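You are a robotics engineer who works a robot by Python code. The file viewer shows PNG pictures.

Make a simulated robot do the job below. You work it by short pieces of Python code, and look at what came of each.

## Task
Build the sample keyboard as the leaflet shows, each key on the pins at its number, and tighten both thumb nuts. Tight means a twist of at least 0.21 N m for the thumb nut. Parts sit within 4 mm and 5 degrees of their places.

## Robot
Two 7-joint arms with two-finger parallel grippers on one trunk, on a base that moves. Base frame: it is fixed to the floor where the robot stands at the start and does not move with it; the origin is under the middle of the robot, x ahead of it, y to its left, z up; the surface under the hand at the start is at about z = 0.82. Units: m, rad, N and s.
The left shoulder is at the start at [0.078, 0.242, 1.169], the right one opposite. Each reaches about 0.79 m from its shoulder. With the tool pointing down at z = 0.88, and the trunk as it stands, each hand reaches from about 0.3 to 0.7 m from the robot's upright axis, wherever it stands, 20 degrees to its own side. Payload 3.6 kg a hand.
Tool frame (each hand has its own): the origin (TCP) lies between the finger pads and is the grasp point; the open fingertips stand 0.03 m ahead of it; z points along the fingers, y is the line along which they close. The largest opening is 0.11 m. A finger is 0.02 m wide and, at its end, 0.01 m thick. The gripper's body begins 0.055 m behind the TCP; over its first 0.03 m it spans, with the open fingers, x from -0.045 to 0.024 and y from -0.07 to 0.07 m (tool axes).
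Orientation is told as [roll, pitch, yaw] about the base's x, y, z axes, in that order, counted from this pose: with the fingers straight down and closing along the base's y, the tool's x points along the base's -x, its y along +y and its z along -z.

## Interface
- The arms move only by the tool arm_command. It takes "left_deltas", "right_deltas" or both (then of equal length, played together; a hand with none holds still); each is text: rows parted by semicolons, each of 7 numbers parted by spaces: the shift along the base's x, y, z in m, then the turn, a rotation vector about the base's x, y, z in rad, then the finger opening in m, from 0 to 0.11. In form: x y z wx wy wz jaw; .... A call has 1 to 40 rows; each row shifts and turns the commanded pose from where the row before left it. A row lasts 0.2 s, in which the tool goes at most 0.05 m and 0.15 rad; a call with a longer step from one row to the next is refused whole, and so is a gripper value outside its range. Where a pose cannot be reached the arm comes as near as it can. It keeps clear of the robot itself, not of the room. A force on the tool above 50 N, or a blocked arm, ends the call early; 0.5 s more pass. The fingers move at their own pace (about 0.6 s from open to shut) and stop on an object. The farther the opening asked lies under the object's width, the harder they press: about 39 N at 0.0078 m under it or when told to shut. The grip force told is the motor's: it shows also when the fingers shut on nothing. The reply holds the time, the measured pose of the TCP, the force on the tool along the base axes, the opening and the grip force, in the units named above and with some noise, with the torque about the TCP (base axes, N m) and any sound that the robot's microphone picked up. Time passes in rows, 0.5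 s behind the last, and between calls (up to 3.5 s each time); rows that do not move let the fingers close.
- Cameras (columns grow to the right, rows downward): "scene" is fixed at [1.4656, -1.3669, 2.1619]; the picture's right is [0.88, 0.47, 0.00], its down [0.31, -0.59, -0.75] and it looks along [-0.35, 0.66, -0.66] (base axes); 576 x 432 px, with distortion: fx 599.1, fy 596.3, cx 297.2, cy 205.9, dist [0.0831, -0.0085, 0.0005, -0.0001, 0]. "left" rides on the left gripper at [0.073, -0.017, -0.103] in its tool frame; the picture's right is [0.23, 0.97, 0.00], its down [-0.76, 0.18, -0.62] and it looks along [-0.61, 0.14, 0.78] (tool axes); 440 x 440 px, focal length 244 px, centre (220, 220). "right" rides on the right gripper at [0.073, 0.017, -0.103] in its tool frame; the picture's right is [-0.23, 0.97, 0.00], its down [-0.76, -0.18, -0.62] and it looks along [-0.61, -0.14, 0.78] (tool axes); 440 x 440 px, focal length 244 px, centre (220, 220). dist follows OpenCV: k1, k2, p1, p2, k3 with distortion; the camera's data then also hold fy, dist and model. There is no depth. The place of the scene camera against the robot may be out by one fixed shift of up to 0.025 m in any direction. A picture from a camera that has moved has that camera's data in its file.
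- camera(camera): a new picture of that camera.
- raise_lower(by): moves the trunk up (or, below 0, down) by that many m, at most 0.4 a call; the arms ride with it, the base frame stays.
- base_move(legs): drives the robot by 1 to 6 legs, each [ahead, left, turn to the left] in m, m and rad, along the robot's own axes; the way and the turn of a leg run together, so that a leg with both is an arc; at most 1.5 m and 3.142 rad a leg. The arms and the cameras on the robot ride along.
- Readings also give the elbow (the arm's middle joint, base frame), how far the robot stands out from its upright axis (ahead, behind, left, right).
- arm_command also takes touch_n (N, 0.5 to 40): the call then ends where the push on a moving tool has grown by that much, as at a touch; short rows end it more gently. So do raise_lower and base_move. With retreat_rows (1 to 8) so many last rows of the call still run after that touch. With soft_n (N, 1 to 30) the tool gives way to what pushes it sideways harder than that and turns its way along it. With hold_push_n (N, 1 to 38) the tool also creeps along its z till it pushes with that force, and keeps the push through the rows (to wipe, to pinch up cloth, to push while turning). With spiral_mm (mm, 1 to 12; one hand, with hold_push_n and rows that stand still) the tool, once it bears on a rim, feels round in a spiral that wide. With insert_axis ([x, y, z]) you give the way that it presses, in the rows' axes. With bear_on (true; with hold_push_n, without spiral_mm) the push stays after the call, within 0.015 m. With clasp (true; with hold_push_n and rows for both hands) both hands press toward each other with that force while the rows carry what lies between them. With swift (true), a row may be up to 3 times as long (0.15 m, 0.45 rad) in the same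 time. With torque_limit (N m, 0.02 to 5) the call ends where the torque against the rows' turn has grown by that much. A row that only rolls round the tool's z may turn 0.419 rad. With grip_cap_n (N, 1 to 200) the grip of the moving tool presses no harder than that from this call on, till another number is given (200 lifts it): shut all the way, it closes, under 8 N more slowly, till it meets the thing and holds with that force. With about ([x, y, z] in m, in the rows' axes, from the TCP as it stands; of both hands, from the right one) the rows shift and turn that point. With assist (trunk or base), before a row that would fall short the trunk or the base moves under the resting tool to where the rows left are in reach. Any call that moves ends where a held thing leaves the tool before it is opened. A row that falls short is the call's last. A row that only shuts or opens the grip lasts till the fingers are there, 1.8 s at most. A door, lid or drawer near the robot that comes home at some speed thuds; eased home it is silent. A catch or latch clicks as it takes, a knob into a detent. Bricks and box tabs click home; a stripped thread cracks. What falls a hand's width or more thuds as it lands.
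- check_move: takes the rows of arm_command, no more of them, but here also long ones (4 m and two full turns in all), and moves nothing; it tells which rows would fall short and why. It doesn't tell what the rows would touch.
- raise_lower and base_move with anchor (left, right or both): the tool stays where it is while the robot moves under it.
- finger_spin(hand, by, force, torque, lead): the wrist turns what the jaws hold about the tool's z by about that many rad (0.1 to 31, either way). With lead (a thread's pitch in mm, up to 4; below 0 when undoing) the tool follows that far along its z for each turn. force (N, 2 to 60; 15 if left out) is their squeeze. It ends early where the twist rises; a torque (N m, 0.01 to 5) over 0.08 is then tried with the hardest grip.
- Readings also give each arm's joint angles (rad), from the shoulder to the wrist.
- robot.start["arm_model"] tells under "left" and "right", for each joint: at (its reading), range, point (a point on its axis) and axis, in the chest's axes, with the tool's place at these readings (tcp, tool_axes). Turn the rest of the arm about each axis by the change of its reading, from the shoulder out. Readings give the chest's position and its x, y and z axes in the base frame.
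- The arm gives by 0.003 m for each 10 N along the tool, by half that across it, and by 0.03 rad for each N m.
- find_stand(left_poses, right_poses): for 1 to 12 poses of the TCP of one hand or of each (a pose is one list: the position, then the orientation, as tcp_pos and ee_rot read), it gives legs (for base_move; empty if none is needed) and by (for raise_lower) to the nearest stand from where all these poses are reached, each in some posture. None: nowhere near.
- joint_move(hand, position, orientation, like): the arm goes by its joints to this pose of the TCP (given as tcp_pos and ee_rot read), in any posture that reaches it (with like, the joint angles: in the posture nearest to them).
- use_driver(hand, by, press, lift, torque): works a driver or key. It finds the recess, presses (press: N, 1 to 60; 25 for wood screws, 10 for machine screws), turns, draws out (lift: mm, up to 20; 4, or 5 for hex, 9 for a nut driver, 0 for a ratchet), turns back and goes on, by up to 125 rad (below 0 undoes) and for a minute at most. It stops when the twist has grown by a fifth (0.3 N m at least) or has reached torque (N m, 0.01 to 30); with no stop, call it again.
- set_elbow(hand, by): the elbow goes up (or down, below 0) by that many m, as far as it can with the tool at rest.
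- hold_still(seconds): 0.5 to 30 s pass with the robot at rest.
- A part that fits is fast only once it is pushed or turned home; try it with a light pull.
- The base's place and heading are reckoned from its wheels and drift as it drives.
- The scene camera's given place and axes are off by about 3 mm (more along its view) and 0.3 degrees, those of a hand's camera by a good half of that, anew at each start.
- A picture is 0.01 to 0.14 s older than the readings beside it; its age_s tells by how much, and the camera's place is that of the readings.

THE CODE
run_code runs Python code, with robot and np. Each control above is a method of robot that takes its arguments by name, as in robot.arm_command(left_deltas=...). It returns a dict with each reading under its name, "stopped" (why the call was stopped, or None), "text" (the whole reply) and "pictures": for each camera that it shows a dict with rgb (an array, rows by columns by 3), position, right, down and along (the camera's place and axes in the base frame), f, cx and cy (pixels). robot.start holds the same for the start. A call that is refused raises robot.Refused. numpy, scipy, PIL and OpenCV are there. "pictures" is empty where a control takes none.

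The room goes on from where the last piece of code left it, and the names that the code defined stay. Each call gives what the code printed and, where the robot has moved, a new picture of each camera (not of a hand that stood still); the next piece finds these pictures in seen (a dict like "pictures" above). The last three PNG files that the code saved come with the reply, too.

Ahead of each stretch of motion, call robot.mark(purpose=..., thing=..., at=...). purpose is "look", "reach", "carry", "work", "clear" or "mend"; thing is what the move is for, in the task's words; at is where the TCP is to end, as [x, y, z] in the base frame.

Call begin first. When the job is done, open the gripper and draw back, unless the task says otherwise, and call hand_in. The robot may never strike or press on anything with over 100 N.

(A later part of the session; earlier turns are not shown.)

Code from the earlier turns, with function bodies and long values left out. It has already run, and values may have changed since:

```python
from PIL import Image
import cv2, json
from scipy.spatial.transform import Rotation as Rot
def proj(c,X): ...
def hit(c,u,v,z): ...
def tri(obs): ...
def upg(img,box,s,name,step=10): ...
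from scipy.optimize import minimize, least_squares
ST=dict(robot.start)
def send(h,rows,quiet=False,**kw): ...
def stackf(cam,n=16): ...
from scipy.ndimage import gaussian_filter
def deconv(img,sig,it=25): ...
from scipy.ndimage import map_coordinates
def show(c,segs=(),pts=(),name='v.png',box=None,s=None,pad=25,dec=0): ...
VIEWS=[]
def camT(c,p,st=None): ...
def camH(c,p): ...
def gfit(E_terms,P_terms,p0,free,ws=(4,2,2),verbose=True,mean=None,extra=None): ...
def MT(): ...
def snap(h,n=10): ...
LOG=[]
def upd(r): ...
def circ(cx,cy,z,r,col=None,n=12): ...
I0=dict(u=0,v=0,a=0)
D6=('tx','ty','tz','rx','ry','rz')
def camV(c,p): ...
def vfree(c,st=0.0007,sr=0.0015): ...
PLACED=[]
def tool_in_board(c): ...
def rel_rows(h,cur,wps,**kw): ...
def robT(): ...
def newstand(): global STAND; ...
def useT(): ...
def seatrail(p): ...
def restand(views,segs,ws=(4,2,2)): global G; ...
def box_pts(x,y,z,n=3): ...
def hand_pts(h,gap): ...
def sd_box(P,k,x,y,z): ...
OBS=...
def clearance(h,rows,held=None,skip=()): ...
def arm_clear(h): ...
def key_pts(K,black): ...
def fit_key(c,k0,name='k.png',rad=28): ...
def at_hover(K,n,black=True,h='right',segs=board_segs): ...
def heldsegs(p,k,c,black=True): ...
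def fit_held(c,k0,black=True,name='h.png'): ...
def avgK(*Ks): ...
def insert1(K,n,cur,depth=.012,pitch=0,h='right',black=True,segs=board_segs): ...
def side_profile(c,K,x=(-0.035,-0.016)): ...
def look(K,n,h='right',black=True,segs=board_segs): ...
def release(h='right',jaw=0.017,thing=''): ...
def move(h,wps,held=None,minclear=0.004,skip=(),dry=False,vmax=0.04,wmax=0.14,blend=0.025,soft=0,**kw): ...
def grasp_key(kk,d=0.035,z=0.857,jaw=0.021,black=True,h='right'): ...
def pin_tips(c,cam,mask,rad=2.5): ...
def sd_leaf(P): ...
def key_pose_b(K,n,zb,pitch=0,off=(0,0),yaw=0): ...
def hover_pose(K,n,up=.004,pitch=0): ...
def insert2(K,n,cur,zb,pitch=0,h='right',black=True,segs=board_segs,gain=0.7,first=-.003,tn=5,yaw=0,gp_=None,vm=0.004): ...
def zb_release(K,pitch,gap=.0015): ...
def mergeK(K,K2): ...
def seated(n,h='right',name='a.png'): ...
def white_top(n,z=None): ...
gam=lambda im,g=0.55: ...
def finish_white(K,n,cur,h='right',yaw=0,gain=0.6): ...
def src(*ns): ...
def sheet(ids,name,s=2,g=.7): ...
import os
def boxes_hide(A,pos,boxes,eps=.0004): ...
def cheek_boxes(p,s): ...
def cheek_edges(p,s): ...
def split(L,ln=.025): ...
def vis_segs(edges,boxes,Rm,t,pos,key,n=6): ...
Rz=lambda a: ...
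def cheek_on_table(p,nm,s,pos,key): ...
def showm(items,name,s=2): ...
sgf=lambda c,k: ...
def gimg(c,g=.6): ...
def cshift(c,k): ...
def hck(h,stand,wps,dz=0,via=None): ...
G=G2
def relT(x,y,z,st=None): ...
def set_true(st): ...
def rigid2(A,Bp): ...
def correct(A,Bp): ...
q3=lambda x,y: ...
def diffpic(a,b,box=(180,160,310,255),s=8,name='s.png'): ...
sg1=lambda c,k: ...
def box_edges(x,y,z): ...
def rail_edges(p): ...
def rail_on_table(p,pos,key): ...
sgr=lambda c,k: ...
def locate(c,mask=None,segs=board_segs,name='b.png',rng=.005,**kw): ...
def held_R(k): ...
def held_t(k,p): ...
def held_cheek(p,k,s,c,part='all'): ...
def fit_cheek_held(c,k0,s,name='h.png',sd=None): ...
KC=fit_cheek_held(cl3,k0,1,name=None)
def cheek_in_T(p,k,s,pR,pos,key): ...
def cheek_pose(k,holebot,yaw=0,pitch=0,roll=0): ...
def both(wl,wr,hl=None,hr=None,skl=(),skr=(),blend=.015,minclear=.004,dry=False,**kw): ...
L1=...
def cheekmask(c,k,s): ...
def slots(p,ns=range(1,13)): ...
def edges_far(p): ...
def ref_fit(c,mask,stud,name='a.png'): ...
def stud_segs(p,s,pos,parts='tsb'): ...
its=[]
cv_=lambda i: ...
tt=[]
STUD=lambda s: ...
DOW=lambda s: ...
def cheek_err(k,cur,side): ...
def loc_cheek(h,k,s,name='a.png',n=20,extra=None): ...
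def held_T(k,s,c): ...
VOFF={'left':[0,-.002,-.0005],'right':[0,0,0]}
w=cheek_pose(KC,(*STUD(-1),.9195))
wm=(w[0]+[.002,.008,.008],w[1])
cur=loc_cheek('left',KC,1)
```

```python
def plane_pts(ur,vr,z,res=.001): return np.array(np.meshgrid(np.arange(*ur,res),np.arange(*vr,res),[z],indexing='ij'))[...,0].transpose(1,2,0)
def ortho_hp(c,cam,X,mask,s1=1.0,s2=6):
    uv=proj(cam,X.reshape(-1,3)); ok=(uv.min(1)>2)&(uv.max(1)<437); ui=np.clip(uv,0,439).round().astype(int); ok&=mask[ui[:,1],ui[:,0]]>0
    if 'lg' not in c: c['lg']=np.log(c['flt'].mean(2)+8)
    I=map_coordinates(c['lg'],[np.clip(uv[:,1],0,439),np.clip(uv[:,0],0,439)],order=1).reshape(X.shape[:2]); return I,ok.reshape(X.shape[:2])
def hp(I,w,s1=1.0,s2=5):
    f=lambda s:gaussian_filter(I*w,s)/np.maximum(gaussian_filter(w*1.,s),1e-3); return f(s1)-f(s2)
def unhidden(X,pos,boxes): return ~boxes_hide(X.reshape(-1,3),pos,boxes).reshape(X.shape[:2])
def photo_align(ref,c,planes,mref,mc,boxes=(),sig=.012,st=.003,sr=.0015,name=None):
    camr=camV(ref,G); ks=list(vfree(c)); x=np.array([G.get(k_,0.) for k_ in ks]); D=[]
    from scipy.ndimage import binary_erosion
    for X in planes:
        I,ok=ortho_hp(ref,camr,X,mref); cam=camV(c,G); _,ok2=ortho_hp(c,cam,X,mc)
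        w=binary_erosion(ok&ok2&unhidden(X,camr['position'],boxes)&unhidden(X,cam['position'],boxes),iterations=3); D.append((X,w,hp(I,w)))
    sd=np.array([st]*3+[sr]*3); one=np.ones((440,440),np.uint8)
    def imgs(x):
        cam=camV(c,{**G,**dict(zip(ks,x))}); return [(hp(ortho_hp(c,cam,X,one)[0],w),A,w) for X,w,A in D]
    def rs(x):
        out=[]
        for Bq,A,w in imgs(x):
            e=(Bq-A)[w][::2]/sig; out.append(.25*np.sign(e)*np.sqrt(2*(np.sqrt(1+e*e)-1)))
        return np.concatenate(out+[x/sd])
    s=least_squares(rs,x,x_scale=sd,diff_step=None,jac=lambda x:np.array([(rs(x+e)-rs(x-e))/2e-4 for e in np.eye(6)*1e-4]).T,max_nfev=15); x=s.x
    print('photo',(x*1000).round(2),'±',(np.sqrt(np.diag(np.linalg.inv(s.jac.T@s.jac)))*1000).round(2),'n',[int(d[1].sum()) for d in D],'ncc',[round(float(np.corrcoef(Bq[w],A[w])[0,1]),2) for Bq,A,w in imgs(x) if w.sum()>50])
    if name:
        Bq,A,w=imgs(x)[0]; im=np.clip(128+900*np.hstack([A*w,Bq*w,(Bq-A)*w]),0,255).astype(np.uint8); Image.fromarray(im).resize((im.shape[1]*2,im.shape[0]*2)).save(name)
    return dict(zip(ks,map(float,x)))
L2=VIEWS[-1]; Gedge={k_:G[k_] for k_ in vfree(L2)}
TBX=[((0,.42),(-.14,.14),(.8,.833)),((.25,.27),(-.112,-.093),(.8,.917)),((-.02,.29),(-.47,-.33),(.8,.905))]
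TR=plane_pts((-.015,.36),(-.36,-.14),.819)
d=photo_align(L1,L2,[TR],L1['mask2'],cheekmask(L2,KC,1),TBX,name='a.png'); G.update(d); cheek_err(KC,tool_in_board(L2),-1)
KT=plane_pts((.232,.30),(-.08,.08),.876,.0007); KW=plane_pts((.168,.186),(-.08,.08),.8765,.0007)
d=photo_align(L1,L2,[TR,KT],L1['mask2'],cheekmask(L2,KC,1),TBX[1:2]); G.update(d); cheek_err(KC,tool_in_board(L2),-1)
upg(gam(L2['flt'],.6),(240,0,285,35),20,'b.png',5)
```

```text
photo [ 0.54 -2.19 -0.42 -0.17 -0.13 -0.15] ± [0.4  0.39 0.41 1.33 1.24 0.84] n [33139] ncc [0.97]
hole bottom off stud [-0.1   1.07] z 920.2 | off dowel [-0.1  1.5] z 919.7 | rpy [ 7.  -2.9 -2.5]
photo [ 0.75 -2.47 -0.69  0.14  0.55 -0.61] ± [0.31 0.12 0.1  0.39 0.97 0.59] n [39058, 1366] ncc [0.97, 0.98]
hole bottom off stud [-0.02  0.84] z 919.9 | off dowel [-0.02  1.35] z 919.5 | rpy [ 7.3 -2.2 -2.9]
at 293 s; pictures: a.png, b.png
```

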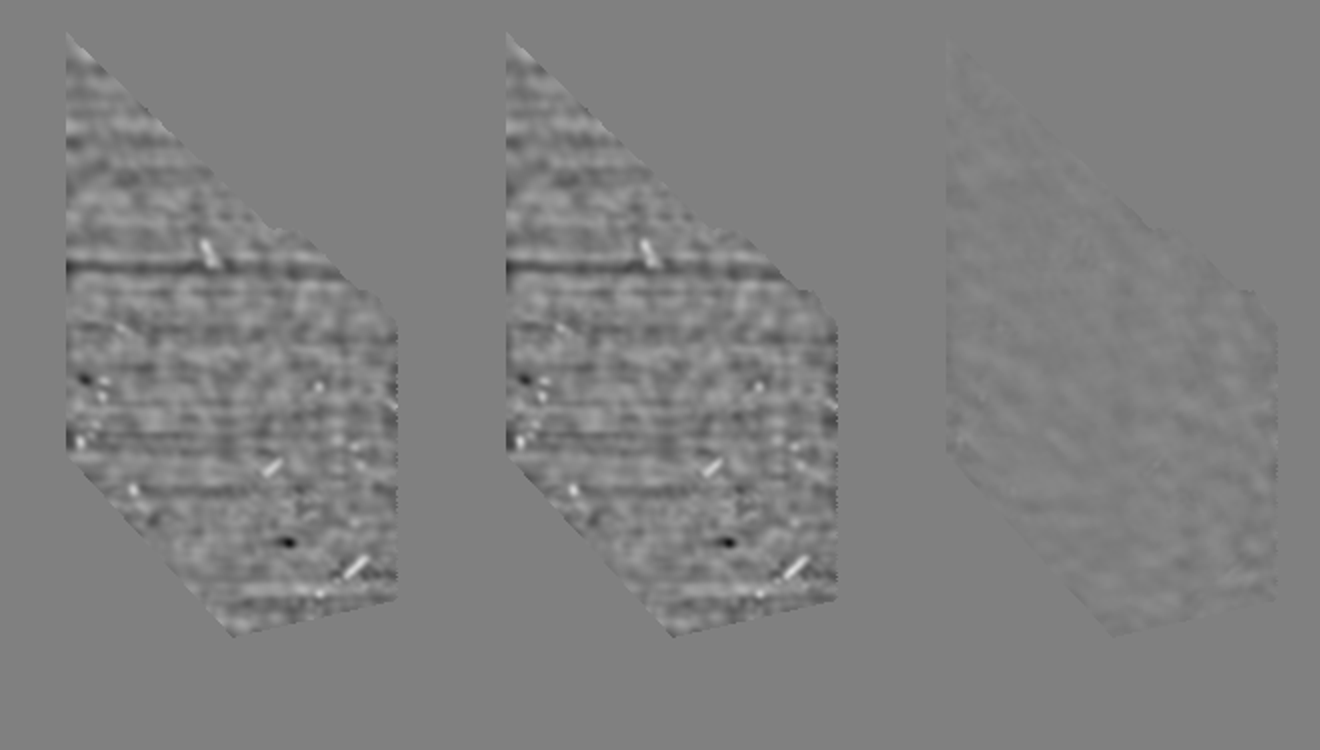

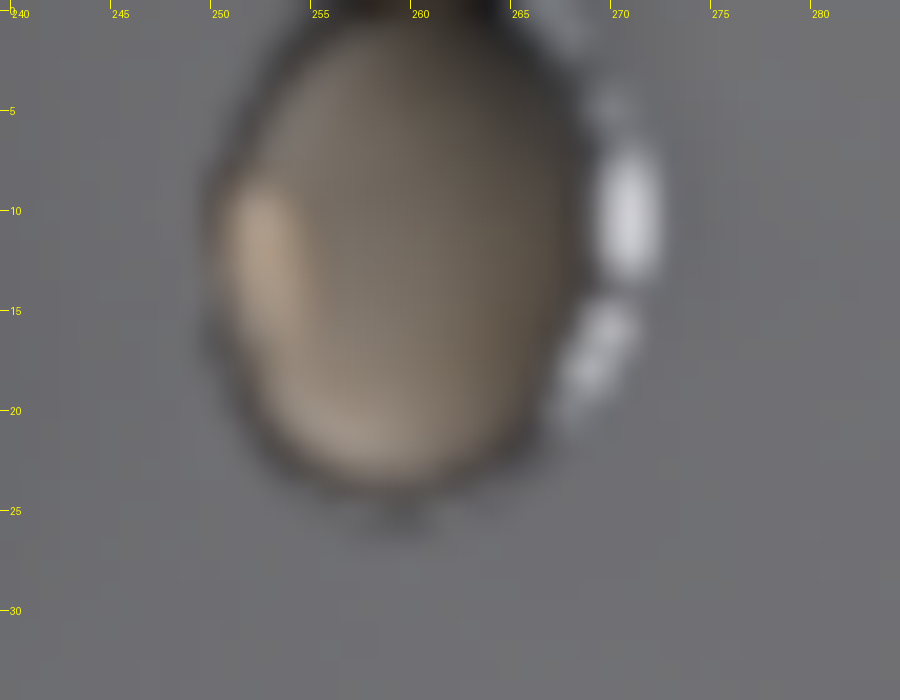

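```python
def part_step(h,cur,w,pt,gain=.6,gp_=.7,first=0,tn=4,vm=.003,jaw=0,extra=(0,0),**kw):
    """from the seen pose cur toward the pose w; pt is the point of the part (tool axes) that is steered"""
    dR=Rot.from_matrix(w[1]@cur[1].T).as_rotvec()*np.array(gain); R2=Rot.from_rotvec(dR).as_matrix()@cur[1]
    b0=cur[0]+cur[1]@pt; b1=w[0]+w[1]@pt; bm=b0+[(b1-b0)[0]*gp_+extra[0],(b1-b0)[1]*gp_+extra[1],first]; w1=(bm-R2@pt,R2); w2=(np.r_[bm[:2],b1[2]]-R2@pt,R2)
    rows=rel_rows(h,cur,[(*w1,jaw)],n=1)+rel_rows(h,w1,[(*w2,jaw)],vmax=vm,ease=False)
    for q_ in rows: q_[6]=jaw
    return send(h,rows,touch_n=tn,**kw)
def FT(h): print('force',(MT()@np.array(ST[h+'_wrist_force'])).round(1),'torque',(MT()@np.array(ST[h+'_torque'])).round(2))
def track(h,ref,planes,k,s,boxes=(),n=16):
    c=snap(h,n); c['mask2']=cheekmask(c,k,s)
    for j,a in enumerate(D6): G['V%d'%c['id']+a]=G['V%d'%ref['id']+a] if j<3 else 0.
    G.update(photo_align(ref,c,planes,ref['mask2'],c['mask2'],boxes)); cur=tool_in_board(c); cheek_err(k,cur,-s); FT(h); return cur
cur=tool_in_board(L2); L2['mask2']=cheekmask(L2,KC,1)
r=part_step('left',cur,cheek_pose(KC,(*STUD(-1),.908)),held_t(KC,G),gain=[.5,0,.3],gp_=.7,first=0,tn=4,vm=.0025)
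KT=plane_pts((.168,.30),(-.08,.08),.877,.0007)
cur=track('left',L2,[TR,KT],KC,1,TBX[2:])
K_=fit_cheek_held(VIEWS[-1],KC,1)
```

```text
left t 294.3 pos [0.5098, -0.194, 0.991] rot [-0.001, 0.001, 2.789] F [-0.5, -1.1, -3.0] T [-0.02, -0.07, -0.01] gap 0.0358 grip 39.2 stopped: None
    left joints allow a turn about the tool's z of: [2.094, -4.887] | stops so far: 1, the hardest at 63 N
view 112
photo [ 1.9  -2.94 -0.49  1.61  1.02  0.66] ± [0.08 0.03 0.04 0.15 0.31 0.14] n [34063, 21370] ncc [0.97, 0.98]
hole bottom off stud [-0.01 -0.73] z 908.7 | off dowel [-0.   -0.36] z 908.8 | rpy [ 1.4  0.6 -2.1]
force [-0.1 -1.2 -3. ] torque [ 0.   -0.07 -0.01]
h_x 78.44±0.12, h_y 1.03±0.07, h_z 27.61±0.23, h_a -4.14±2.00, h_p 7.58±3.24
  n/med: [(277, 0.4)]
at 294 s; pictures: scene, left, h.png
```

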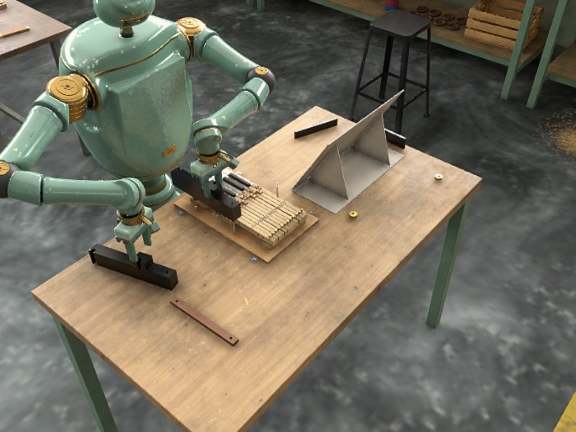

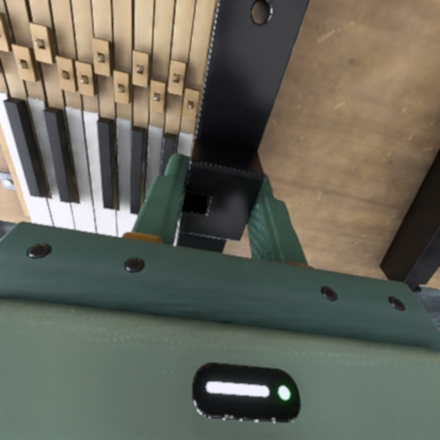

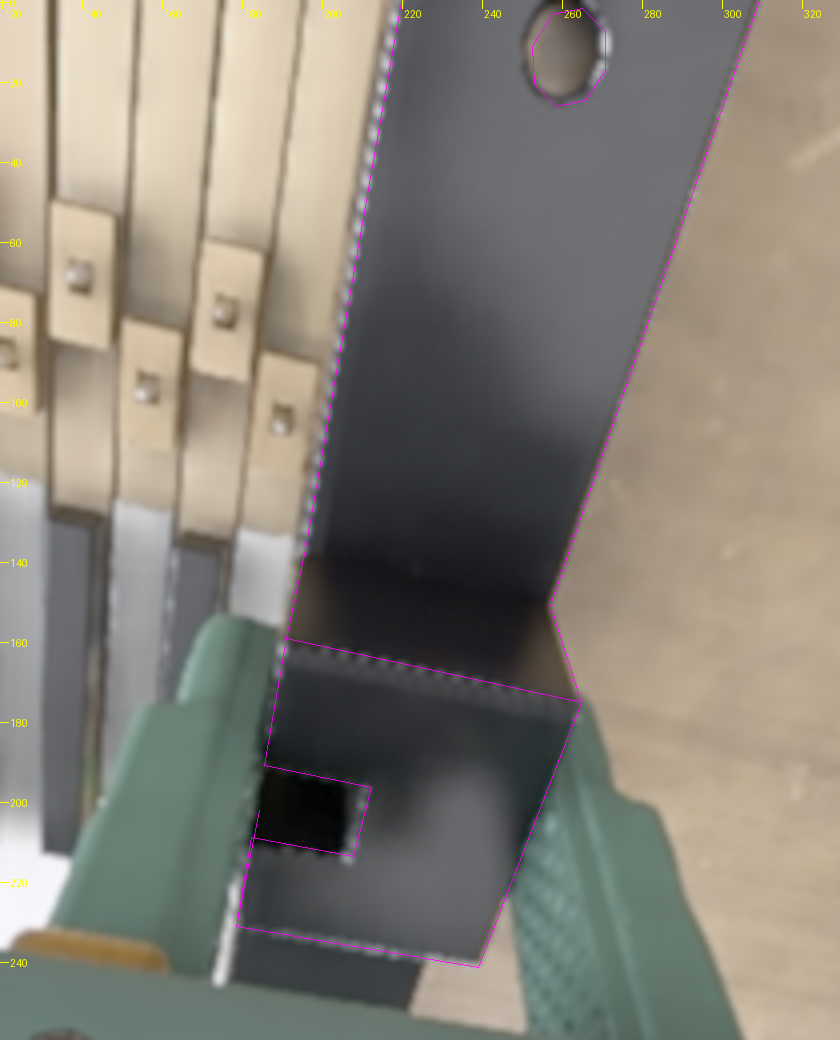

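```python
L3=VIEWS[-1]; s0=stackf('scene',12)
r=part_step('left',cur,cheek_pose(KC,(*STUD(-1),.852)),held_t(KC,G),gain=0,gp_=.5,first=-.002,tn=7,vm=.005)
cur=track('left',L3,[TR,KT],KC,1,TBX[2:]); s1=stackf('scene',12); diffpic(s0,s1,box=(165,160,310,255),s=6)
```

```text
left t 295.8 pos [0.5098, -0.1939, 0.9781] rot [-0.001, 0.001, 2.791] F [-0.6, 1.7, -1.0] T [0.0, -0.1, 0.03] gap 0.0358 grip 39.4 stopped: stopped in row 5 (left hand): the force on the tool changed by as much as was asked; the commanded pose now lies on the row's line, as far along as the tool got
    left joints allow a turn about the tool's z of: [2.094, -4.887] | stops so far: 1, the hardest at 63 N | stopped in row 5 (left hand): the force on the tool changed by as much as was asked; the commanded pose now lies on the row's line, as far along as the tool got
view 113
photo [ 0.55 -1.72 -0.65 -0.59  1.53 -0.69] ± [0.07 0.03 0.04 0.14 0.32 0.14] n [32773, 20827] ncc [0.97, 0.98]
hole bottom off stud [-0.21 -0.22] z 895.9 | off dowel [-0.2   0.06] z 896.2 | rpy [ 2.   1.2 -1.5]
force [-1.1  1.4 -1. ] torque [ 0.03 -0.09  0.03]
at 296 s; pictures: scene, left, s.png
```

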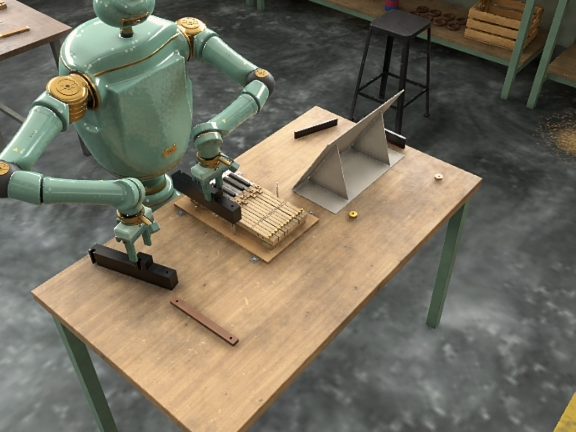

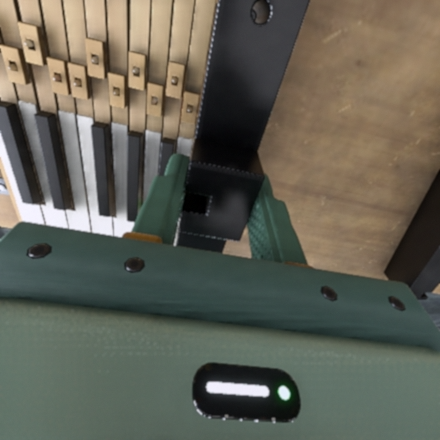

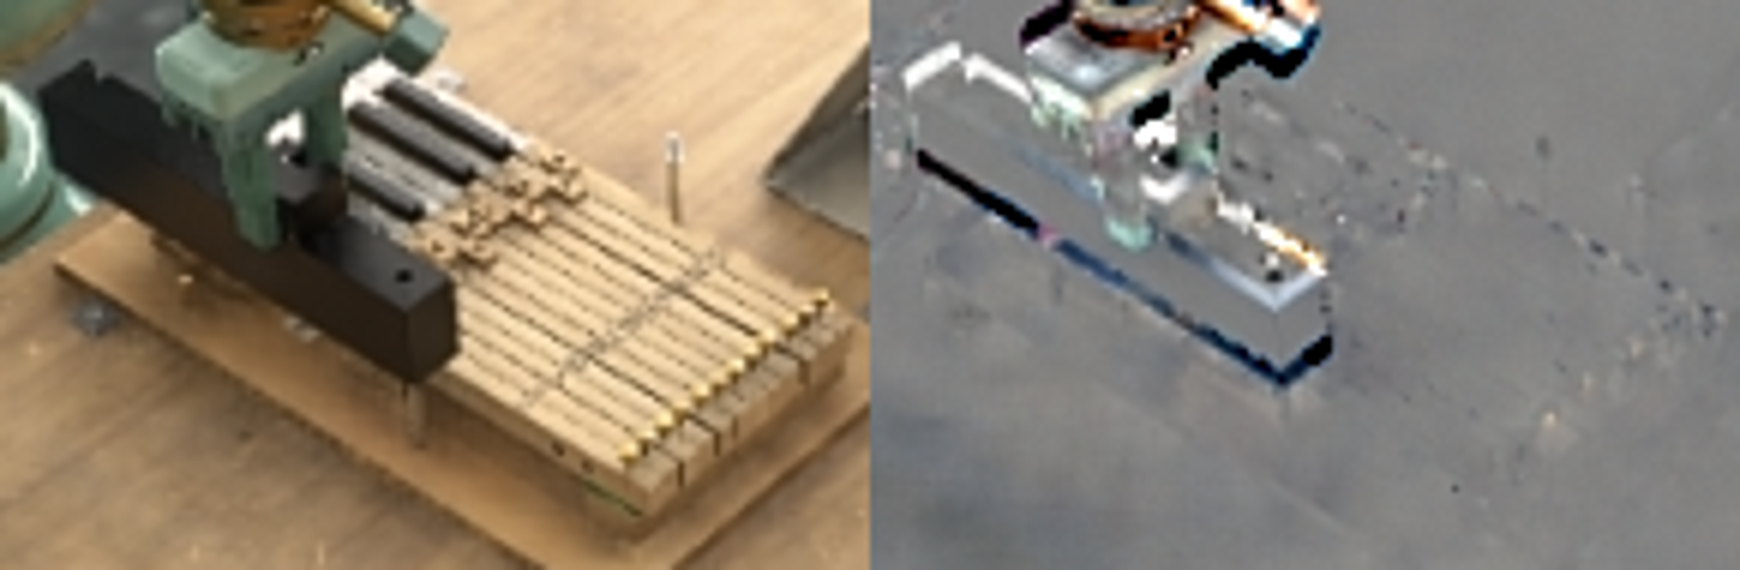

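```python
def meanFT(h,s=1.0):
    r=upd(robot.hold_still(seconds=s)); F=MT()@np.array(r[h+'_mean force']); print('mean force',F.round(2),'torque',(MT()@np.array(r[h+'_torque'])).round(2)); return F
meanFT('left')
L4=VIEWS[-1]; K_=fit_cheek_held(L4,KC,1,name=None)
d=np.clip(128+3*(gam(L4['flt'],.6).astype(float)-gam(L3['flt'],.6))[0:270,150:330],0,255).astype(np.uint8)
Image.fromarray(np.hstack([gam(c['flt'],.6)[0:270,150:330] for c in(L3,L4)]+[d])).resize((540*3,270*3),Image.BICUBIC).save('a.png')
upg(gam(L4['flt'],.6),(240,0,285,35),16,'b.png',5)
c=VIEWS[106]; cam=camV(c,G); print([hit(cam,272,213.5,z).round(4) for z in(.894,.896,.898)])
```

```text
mean force [-2.    0.45 -1.47] torque [ 0.03 -0.01  0.05]
h_x 78.50±0.14, h_y 1.12±0.07, h_z 27.44±0.25, h_a -5.19±1.97, h_p 4.72±3.21
  n/med: [(275, 0.34)]
[array([0.2603, 0.103 , 0.894 ]), array([0.2586, 0.1028, 0.896 ]), array([0.2569, 0.1026, 0.898 ])]
at 297 s; pictures: scene, a.png, b.png
```

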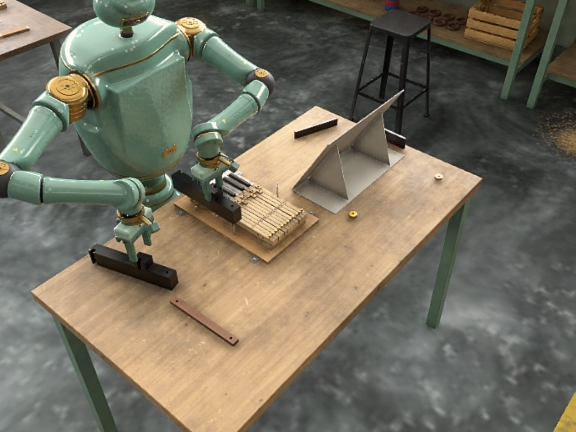

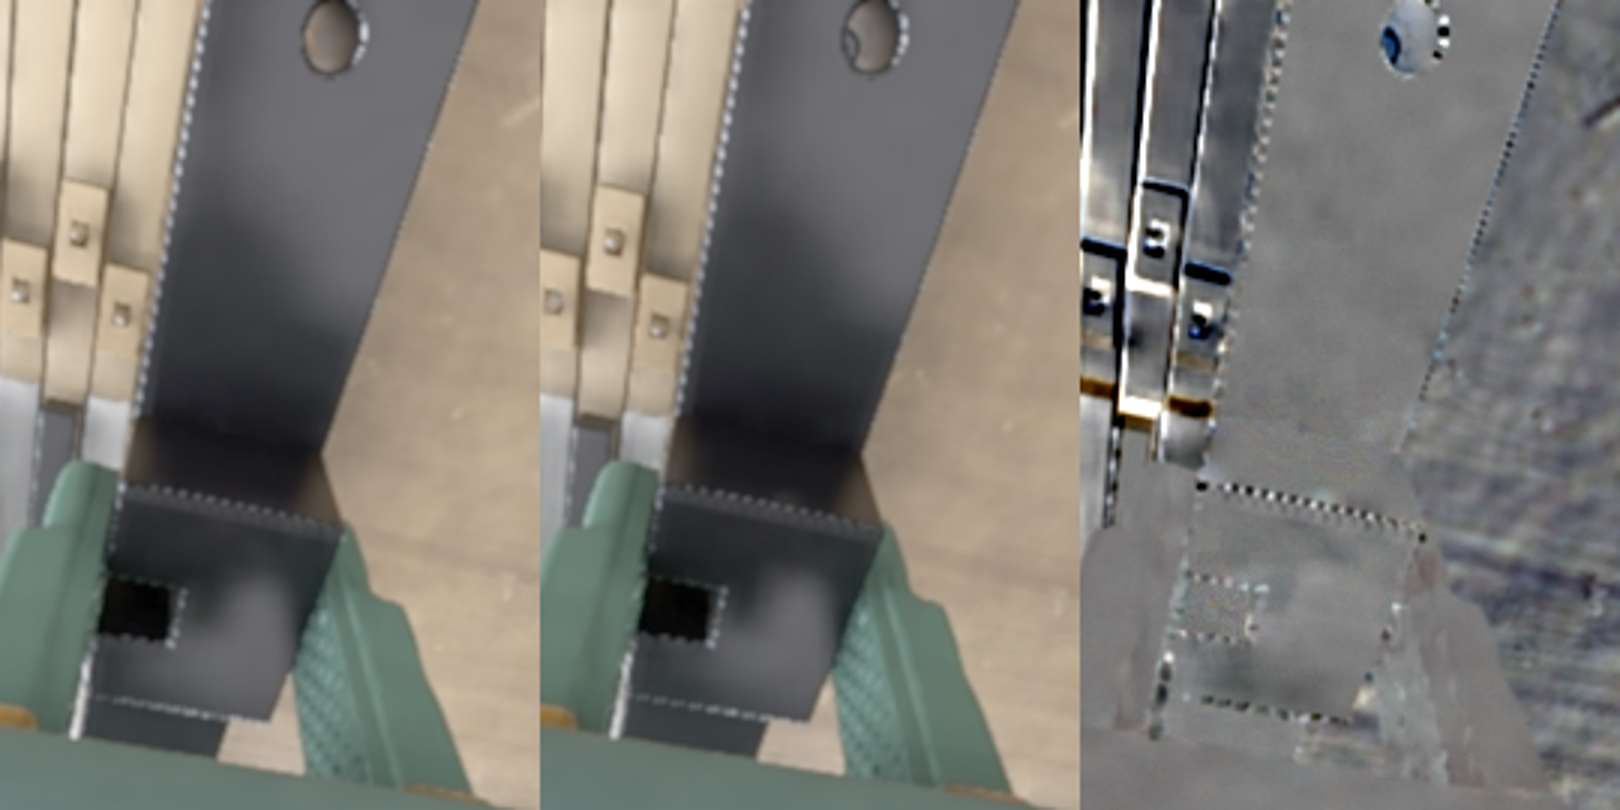

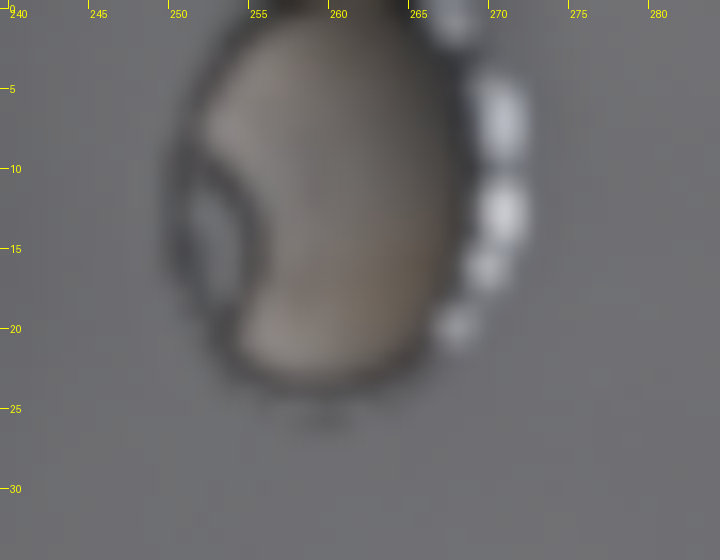

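```python
r=part_step('left',cur,cheek_pose(KC,(*STUD(-1),.852)),held_t(KC,G),gain=0,gp_=0,first=0,tn=8,vm=.004,extra=(-.0007,.0001))
cur=track('left',L4,[TR,KT],KC,1,TBX[2:]); s1=stackf('scene',12); diffpic(s0,s1,box=(165,160,310,255),s=6)
```

```text
left t 298.0 pos [0.5079, -0.1944, 0.976] rot [0.0, -0.003, 2.794] F [-4.3, 1.5, -0.9] T [0.05, 0.16, 0.01] gap 0.0358 grip 39.0 stopped: stopped in row 4 (left hand): the force on the tool changed by as much as was asked; the commanded pose now lies on the row's line, as far along as the tool got
    left joints allow a turn about the tool's z of: [2.094, -4.887] | stops so far: 1, the hardest at 63 N | stopped in row 4 (left hand): the force on the tool changed by as much as was asked; the commanded pose now lies on the row's line, as far along as the tool got
view 114
photo [ 0.42 -1.94  0.42  0.85  0.55 -0.27] ± [0.07 0.03 0.04 0.14 0.32 0.15] n [33195, 19693] ncc [0.97, 0.98]
hole bottom off stud [-2.19 -0.32] z 893.9 | off dowel [-2.2  -0.68] z 894.8 | rpy [0.2 5.  2. ]
force [-4.6 -0.  -0.9] torque [-0.01  0.17  0.01]
at 298 s; pictures: scene, s.png
```

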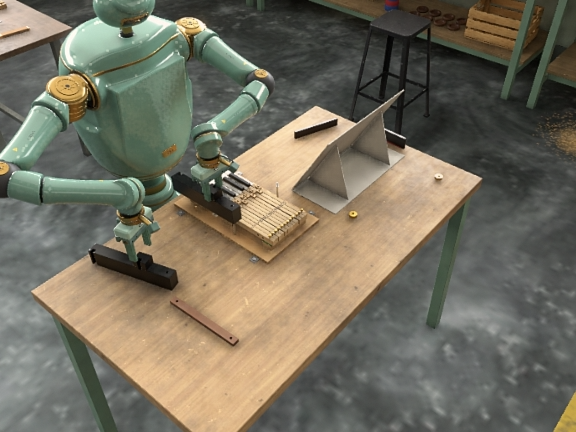

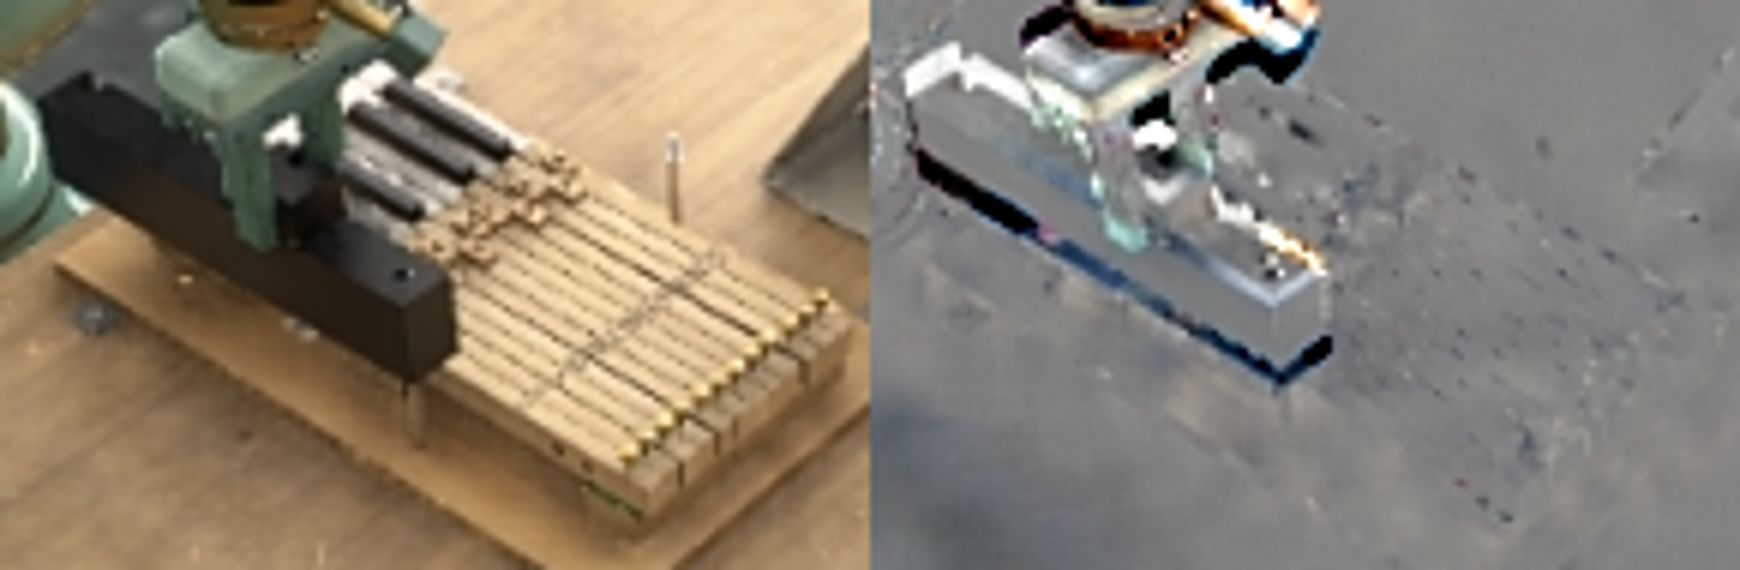

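```python
L5=VIEWS[-1]; K_=fit_cheek_held(L5,KC,1,name=None,sd=dict(h_x=.003,h_y=.002,h_z=.003,h_a=.005,h_p=.03))
d=np.clip(128+3*(gam(L5['flt'],.6).astype(float)-gam(L4['flt'],.6))[0:270,150:330],0,255).astype(np.uint8)
Image.fromarray(np.hstack([gam(c['flt'],.6)[0:270,150:330] for c in(L4,L5)]+[d])).resize((540*3,270*3),Image.BICUBIC).save('a.png')
sc=stackf('scene',24); sc['stand']=0; cs_=camT(sc,G)
show({**cs_,'rgb':gam(sc['flt'],.6)},cheek_in_T(G,KC,1,cur,cs_['position'],'sc2')+stud_segs({**G,'su0':.2608,'sv0':.1023},-1,cs_['position'],'b'),name='s.png',box=(165,160,255,240),s=14)
print(LOG[-1]['text'])
```

```text
h_x 78.50±0.14, h_y 1.24±0.07, h_z 25.40±0.29, h_a -8.15±2.05, h_p -8.18±3.80
  n/med: [(264, 0.3)]
time_s: 298.0
left_tcp_pos: [0.5079, -0.1944, 0.976]
left_ee_rot: [0.0, -0.003, 2.794]
left_wrist_force: [-4.3, 1.5, -0.9]
left_torque: [0.05, 0.16, 0.01]
left_finger_gap: 0.0358
left_finger_force: 39.0
left_joint angles: [1.473, 0.04, -1.63, 1.569, 1.953, -1.819, -1.089]
left_elbow: [0.5513, 0.0918, 1.1896]
right_tcp_pos: [0.4093, -0.46, 0.9525]
right_ee_rot: [-0.003, 0.0, 3.089]
right_wrist_force: [0.3, -0.2, -1.0]
right_torque: [0.01, -0.01, -0.04]
right_finger_gap: 0.057
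right_finger_force: 0.0
right_joint angles: [1.234, 1.262, -1.454, 2.063, -2.316, 1.644, 0.086]
right_elbow: [0.1504, -0.5784, 1.2056]
left joints allow a turn about the tool's z of: [2.094, -4.887]
trunk travel left (down, up): [-0.368, 0.395]
robot x, y, heading: [0.1432, -0.0261, -0.29]
stands out: [0.499, 0.315, 0.3, 0.598]
chest position: [0.176, -0.0328, 1.2546]
chest axes: [[0.9544, -0.2835, -0.0933], [0.2847, 0.9586, 0.0002], [0.0894, -0.0267, 0.9956]]
stops so far: 1, the hardest at 63 N
stopped in row 4 (left hand): the force on the tool changed by as much as was asked; the commanded pose now lies on the row's line, as far along as the tool got
at 298 s; pictures: a.png, s.png
```

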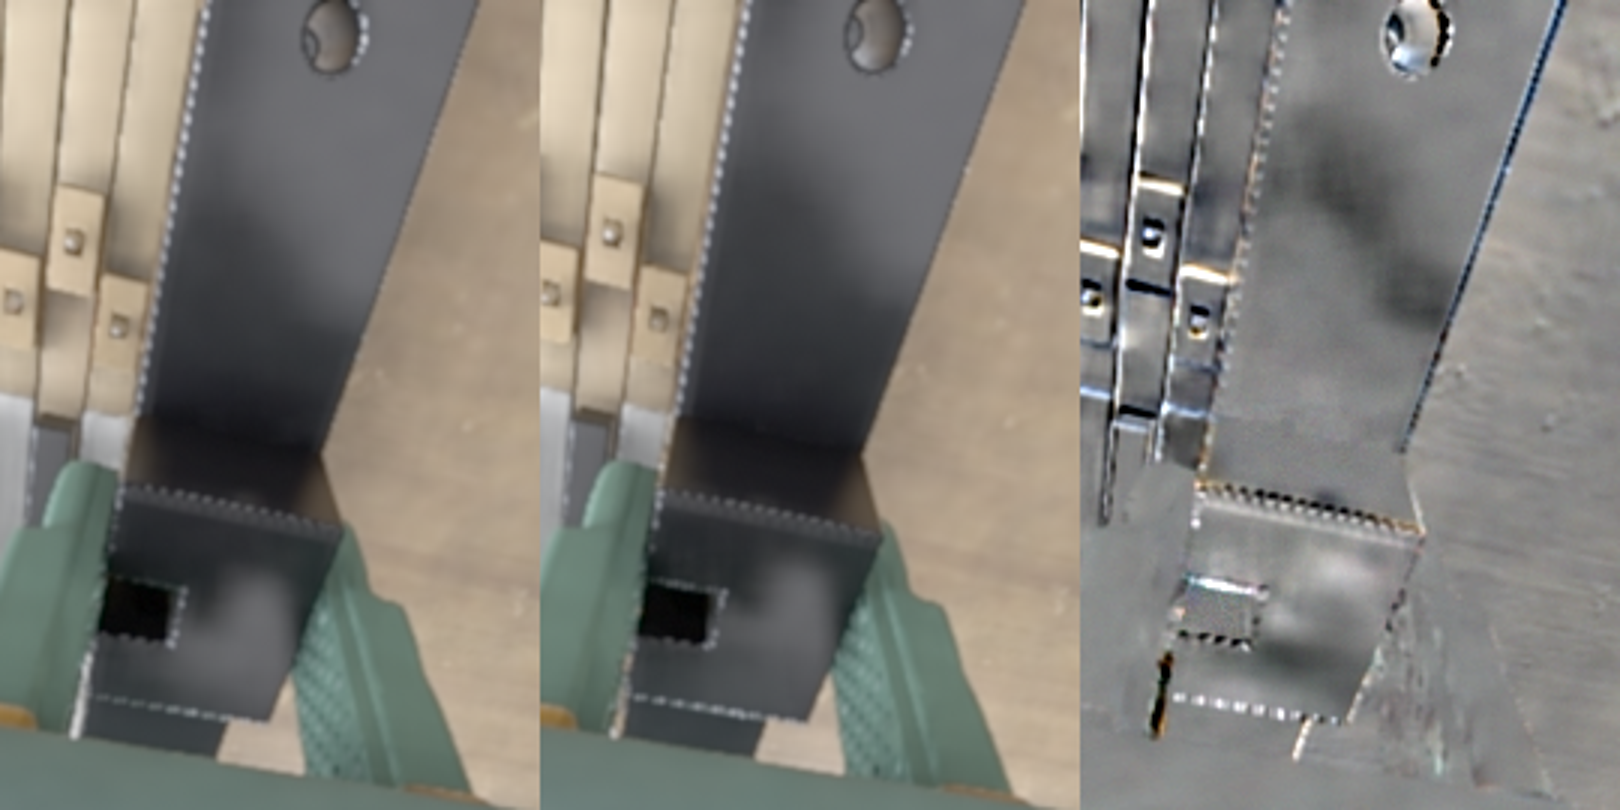

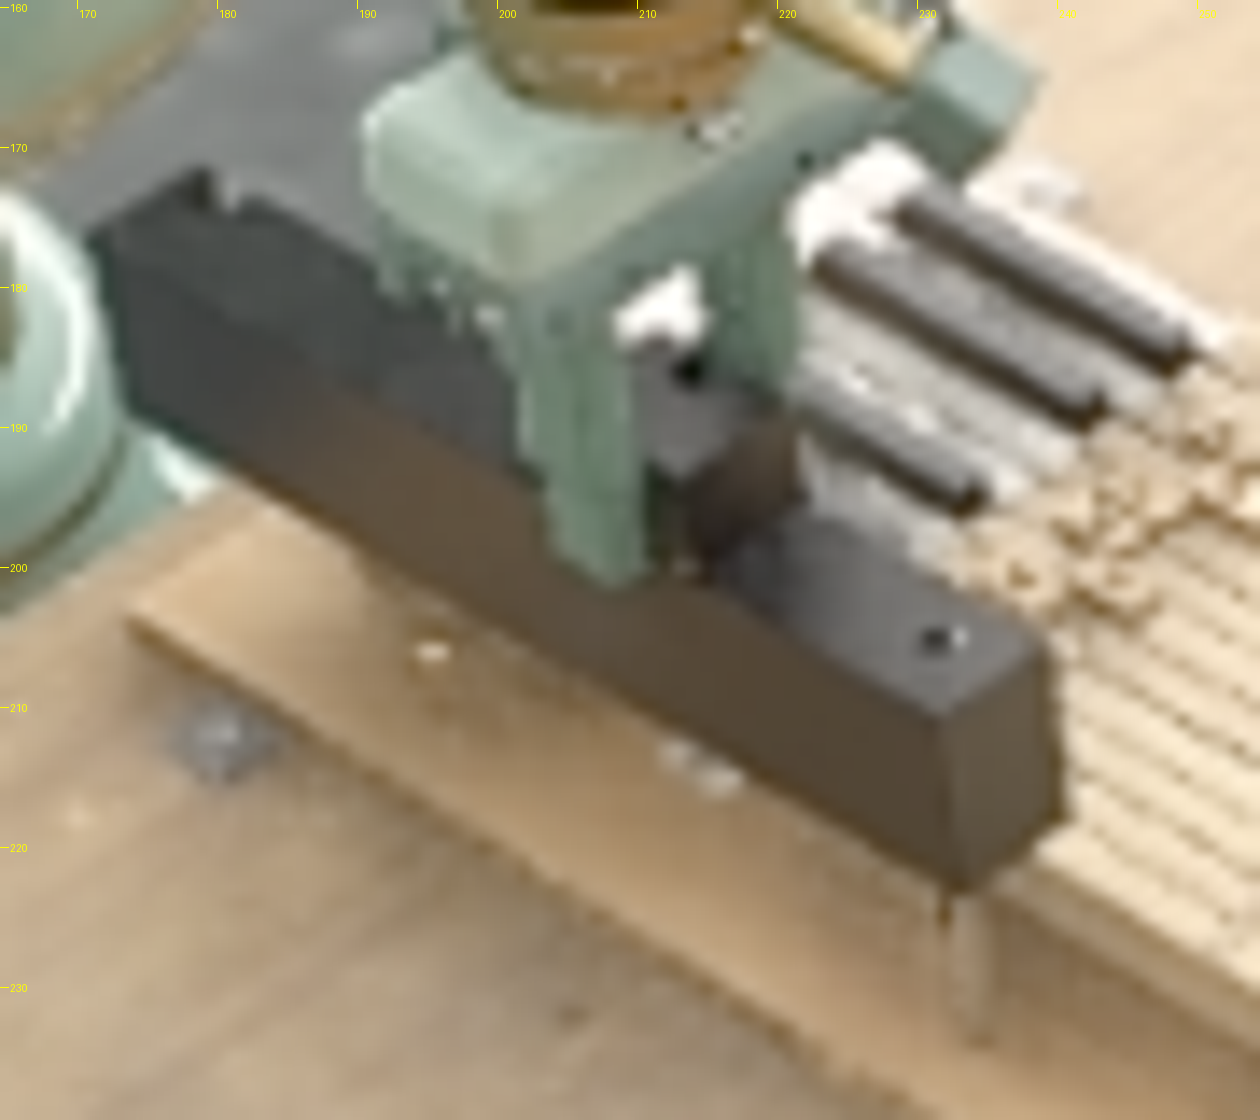

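```python
G['stz']=-.00988
def stud_segs(p,s,pos,parts='ts'):
    c=STUD(s); d=pos[:2]-c; D=np.linalg.norm(d); d=d/D; n_=np.array([-d[1],d[0]]); r=.003; L=[]
    if 't' in parts: L+=circ(*c,p['sz'],.0022,n=10)
    if 's' in parts:
        for sg in(-1,1):
            e=c+r*(d*r/D+sg*n_*np.sqrt(1-(r/D)**2)); L+=[(np.r_[e,.835],np.r_[e,p['sz']-.001])]
    return L
cs_=camT(sc,G)
show({**cs_,'rgb':gam(sc['flt'],.6)},cheek_in_T(G,KC,1,cur,cs_['position'],'sc3')+stud_segs(G,-1,cs_['position']),name='s.png',box=(165,160,255,240),s=14)
its=[]
for c in(L2,L3,L4,L5):
    cam=camV(c,G); t,R=tool_in_board(c); Rc=R@held_R(KC); hb=t+R@held_t(KC,G)
    ring=lambda z,r:[(hb+Rc@a,hb+Rc@b) for a,b in circ(0,0,z,r,n=24)]
    its.append(({**cam,'flt':np.clip((deconv(c['flt'],1.0,20).astype(float))*2.2,0,255)},circ(*STUD(-1),G['sz']-.0008,.003,n=24)+ring(G['ch'],.0038),(238,0,276,32),12))
showm(its,'a.png')
its=[({**a,'flt':a['flt']},[],c_,d_) for a,b,c_,d_ in its]; showm(its,'b.png'); os.remove('_t.png')
```

```text
at 298 s; pictures: s.png, a.png, b.png
```

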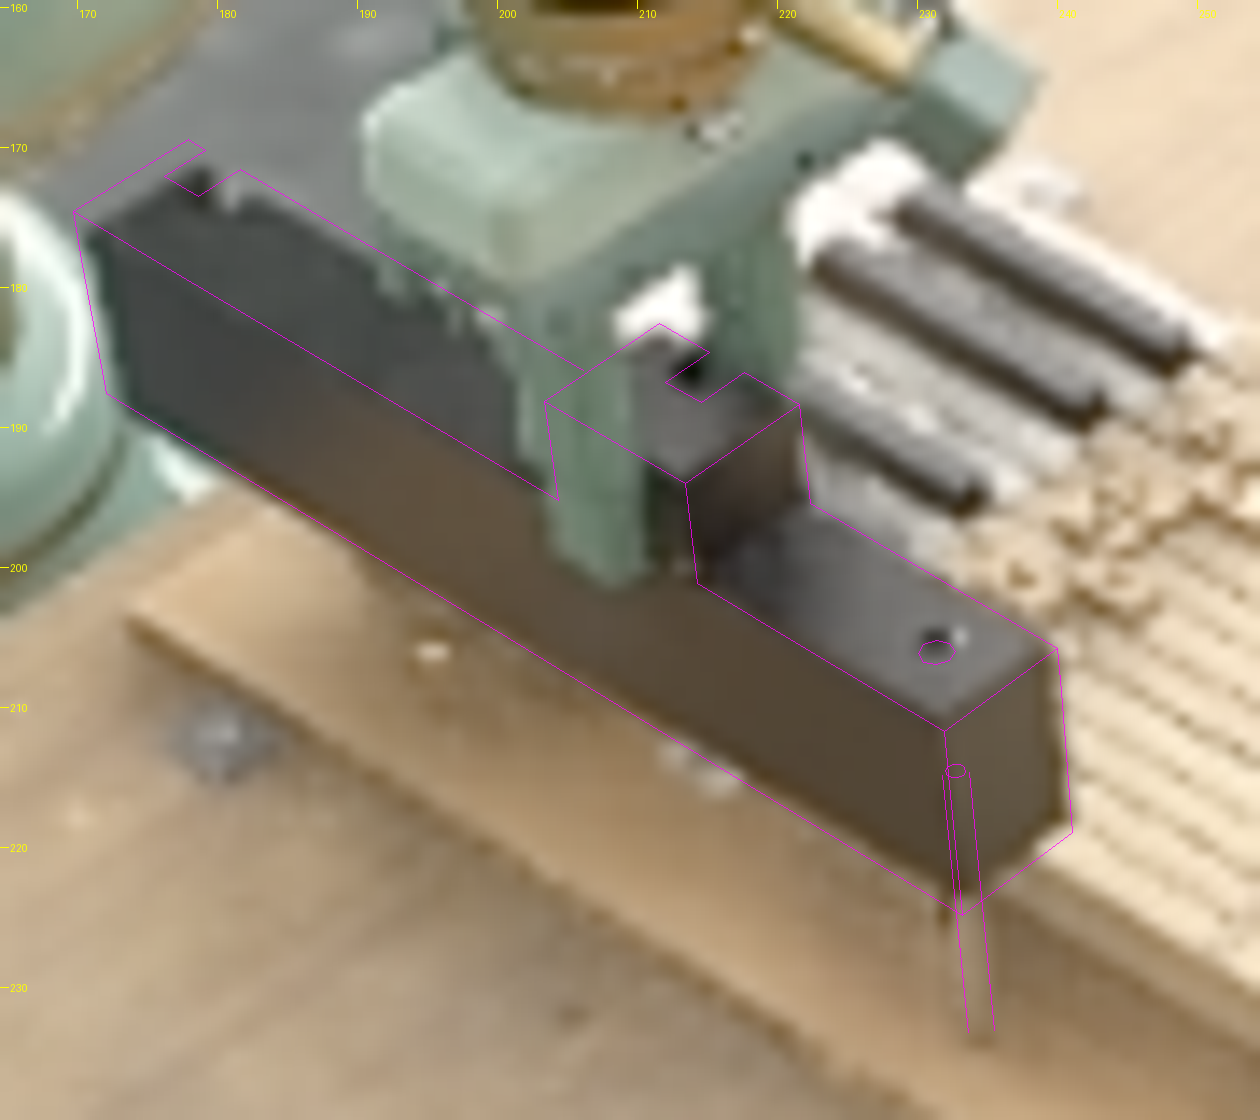

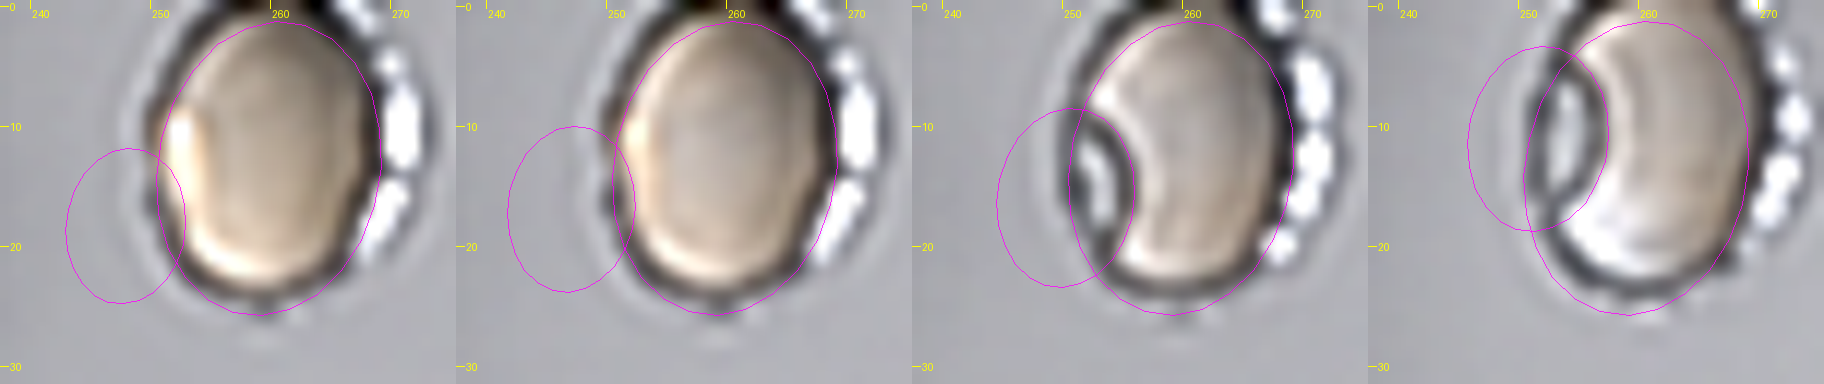

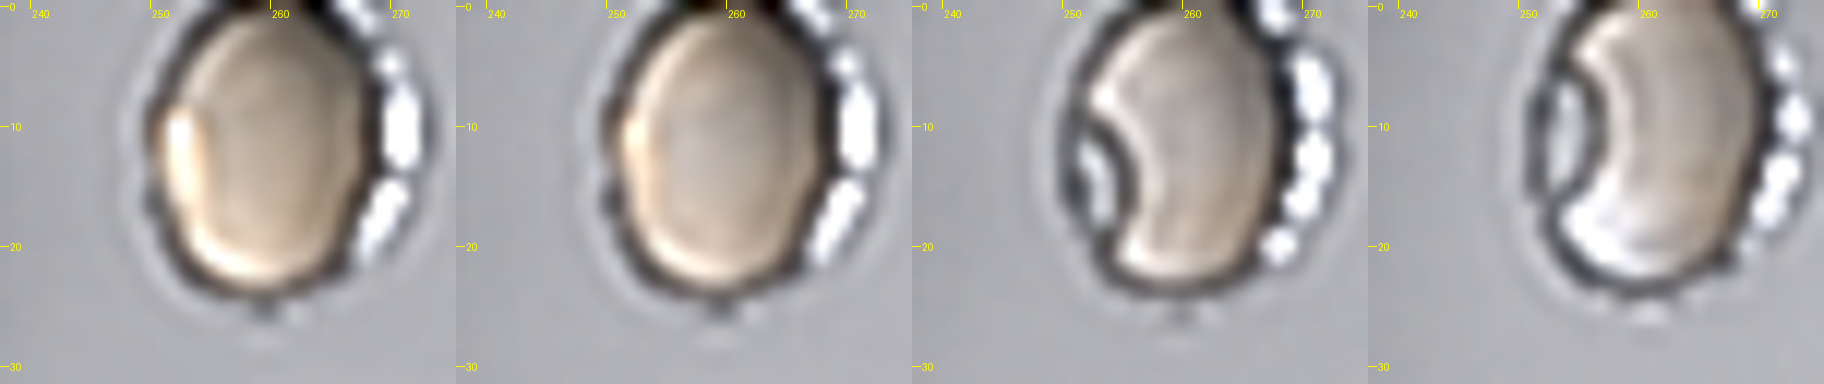

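```python
def hole_px(c,cam,k,name=None):
    """centre of the dark rim of the hole, as a point of the cheek's top plane (tool axes)"""
    g=gaussian_filter(c['flt'].mean(2),.4); R=held_R(k); best=(1e9,)
    a=np.linspace(0,2*np.pi,48,endpoint=False)
    for dx in np.arange(-.002,.00201,.0001):
        for dy in np.arange(-.0015,.00151,.0001):
            for r_ in(.0037,.0039,.0041):
                uv=proj(cam,np.array([k['x']+dx,k['y']+dy,k['z']])+np.stack([r_*np.cos(a),r_*np.sin(a),0*a],1)@R.T); ok=uv[:,1]>0.2
                v=np.minimum(map_coordinates(g,[uv[ok,1],uv[ok,0]],order=1),np.percentile(g[0:30,:][:,int(uv[:,0].mean())+16],50)*1.1).mean()
                if v<best[0]: best=(v,dx,dy,r_)
    print('hole',round((k['x']+best[1])*1000,2),round((k['y']+best[2])*1000,2),'r',best[3]); return k['x']+best[1],k['y']+best[2]
for c in(L1,L2,L3,L4): hole_px(c,camH(c,G),KC)
def fit_pitch(k,s,cur,sc,name='s.png',box=(165,160,255,240)):
    cam=camT(gimg(sc),G); key=('scp',len(VIEWS),np.random.rand()); t,R=cur
    m=np.ones((432,576),np.uint8)
    for bx in(box_pts((-.012,.012),(-.04,.04),(-.06,.033),2),box_pts((-.05,.1),(-.075,.075),(-.25,-.05),2)):
        cv2.fillConvexPoly(m,cv2.convexHull(proj(cam,t+bx@R.T).astype(np.float32)).round().astype(np.int32),0)
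    cam['mask']=m
    def f(p): return [(a+[p['q_u'],p['q_v'],0],b+[p['q_u'],p['q_v'],0]) for a,b in cheek_in_T(G,{**k,'p':p['h_p']},s,cur,cam['position'],key)]
    p=gfit([(lambda p:cam,f,.3)],[],{**G,'h_p':k['p'],'q_u':0.,'q_v':0.},dict(h_p=.03,q_u=.002,q_v=.002),ws=(2,1.5,1.5))
    show({**cam,'rgb':gam(sc['flt'],.6)},f(p),name=name,box=box,s=12); return p['h_p']
s0['stand']=0
print('before:'); fit_pitch(KC,1,tool_in_board(L3),s0,name='a.png')
print('now:'); pn=fit_pitch({**KC,'p':-.025,'z':.025},1,cur,sc)
```

```text
hole 78.62 -0.47 r 0.0037
hole 78.62 -0.37 r 0.0037
hole 78.62 -0.37 r 0.0037
hole 78.82 -0.27 r 0.0037
before:
h_p 6.48±7.27, q_u -0.56±0.93, q_v 0.64±0.66
  n/med: [(85, 0.2)]
now:
h_p -28.34±7.18, q_u -1.32±0.93, q_v 1.02±0.62
  n/med: [(88, 0.18)]
at 298 s; pictures: a.png, s.png
```

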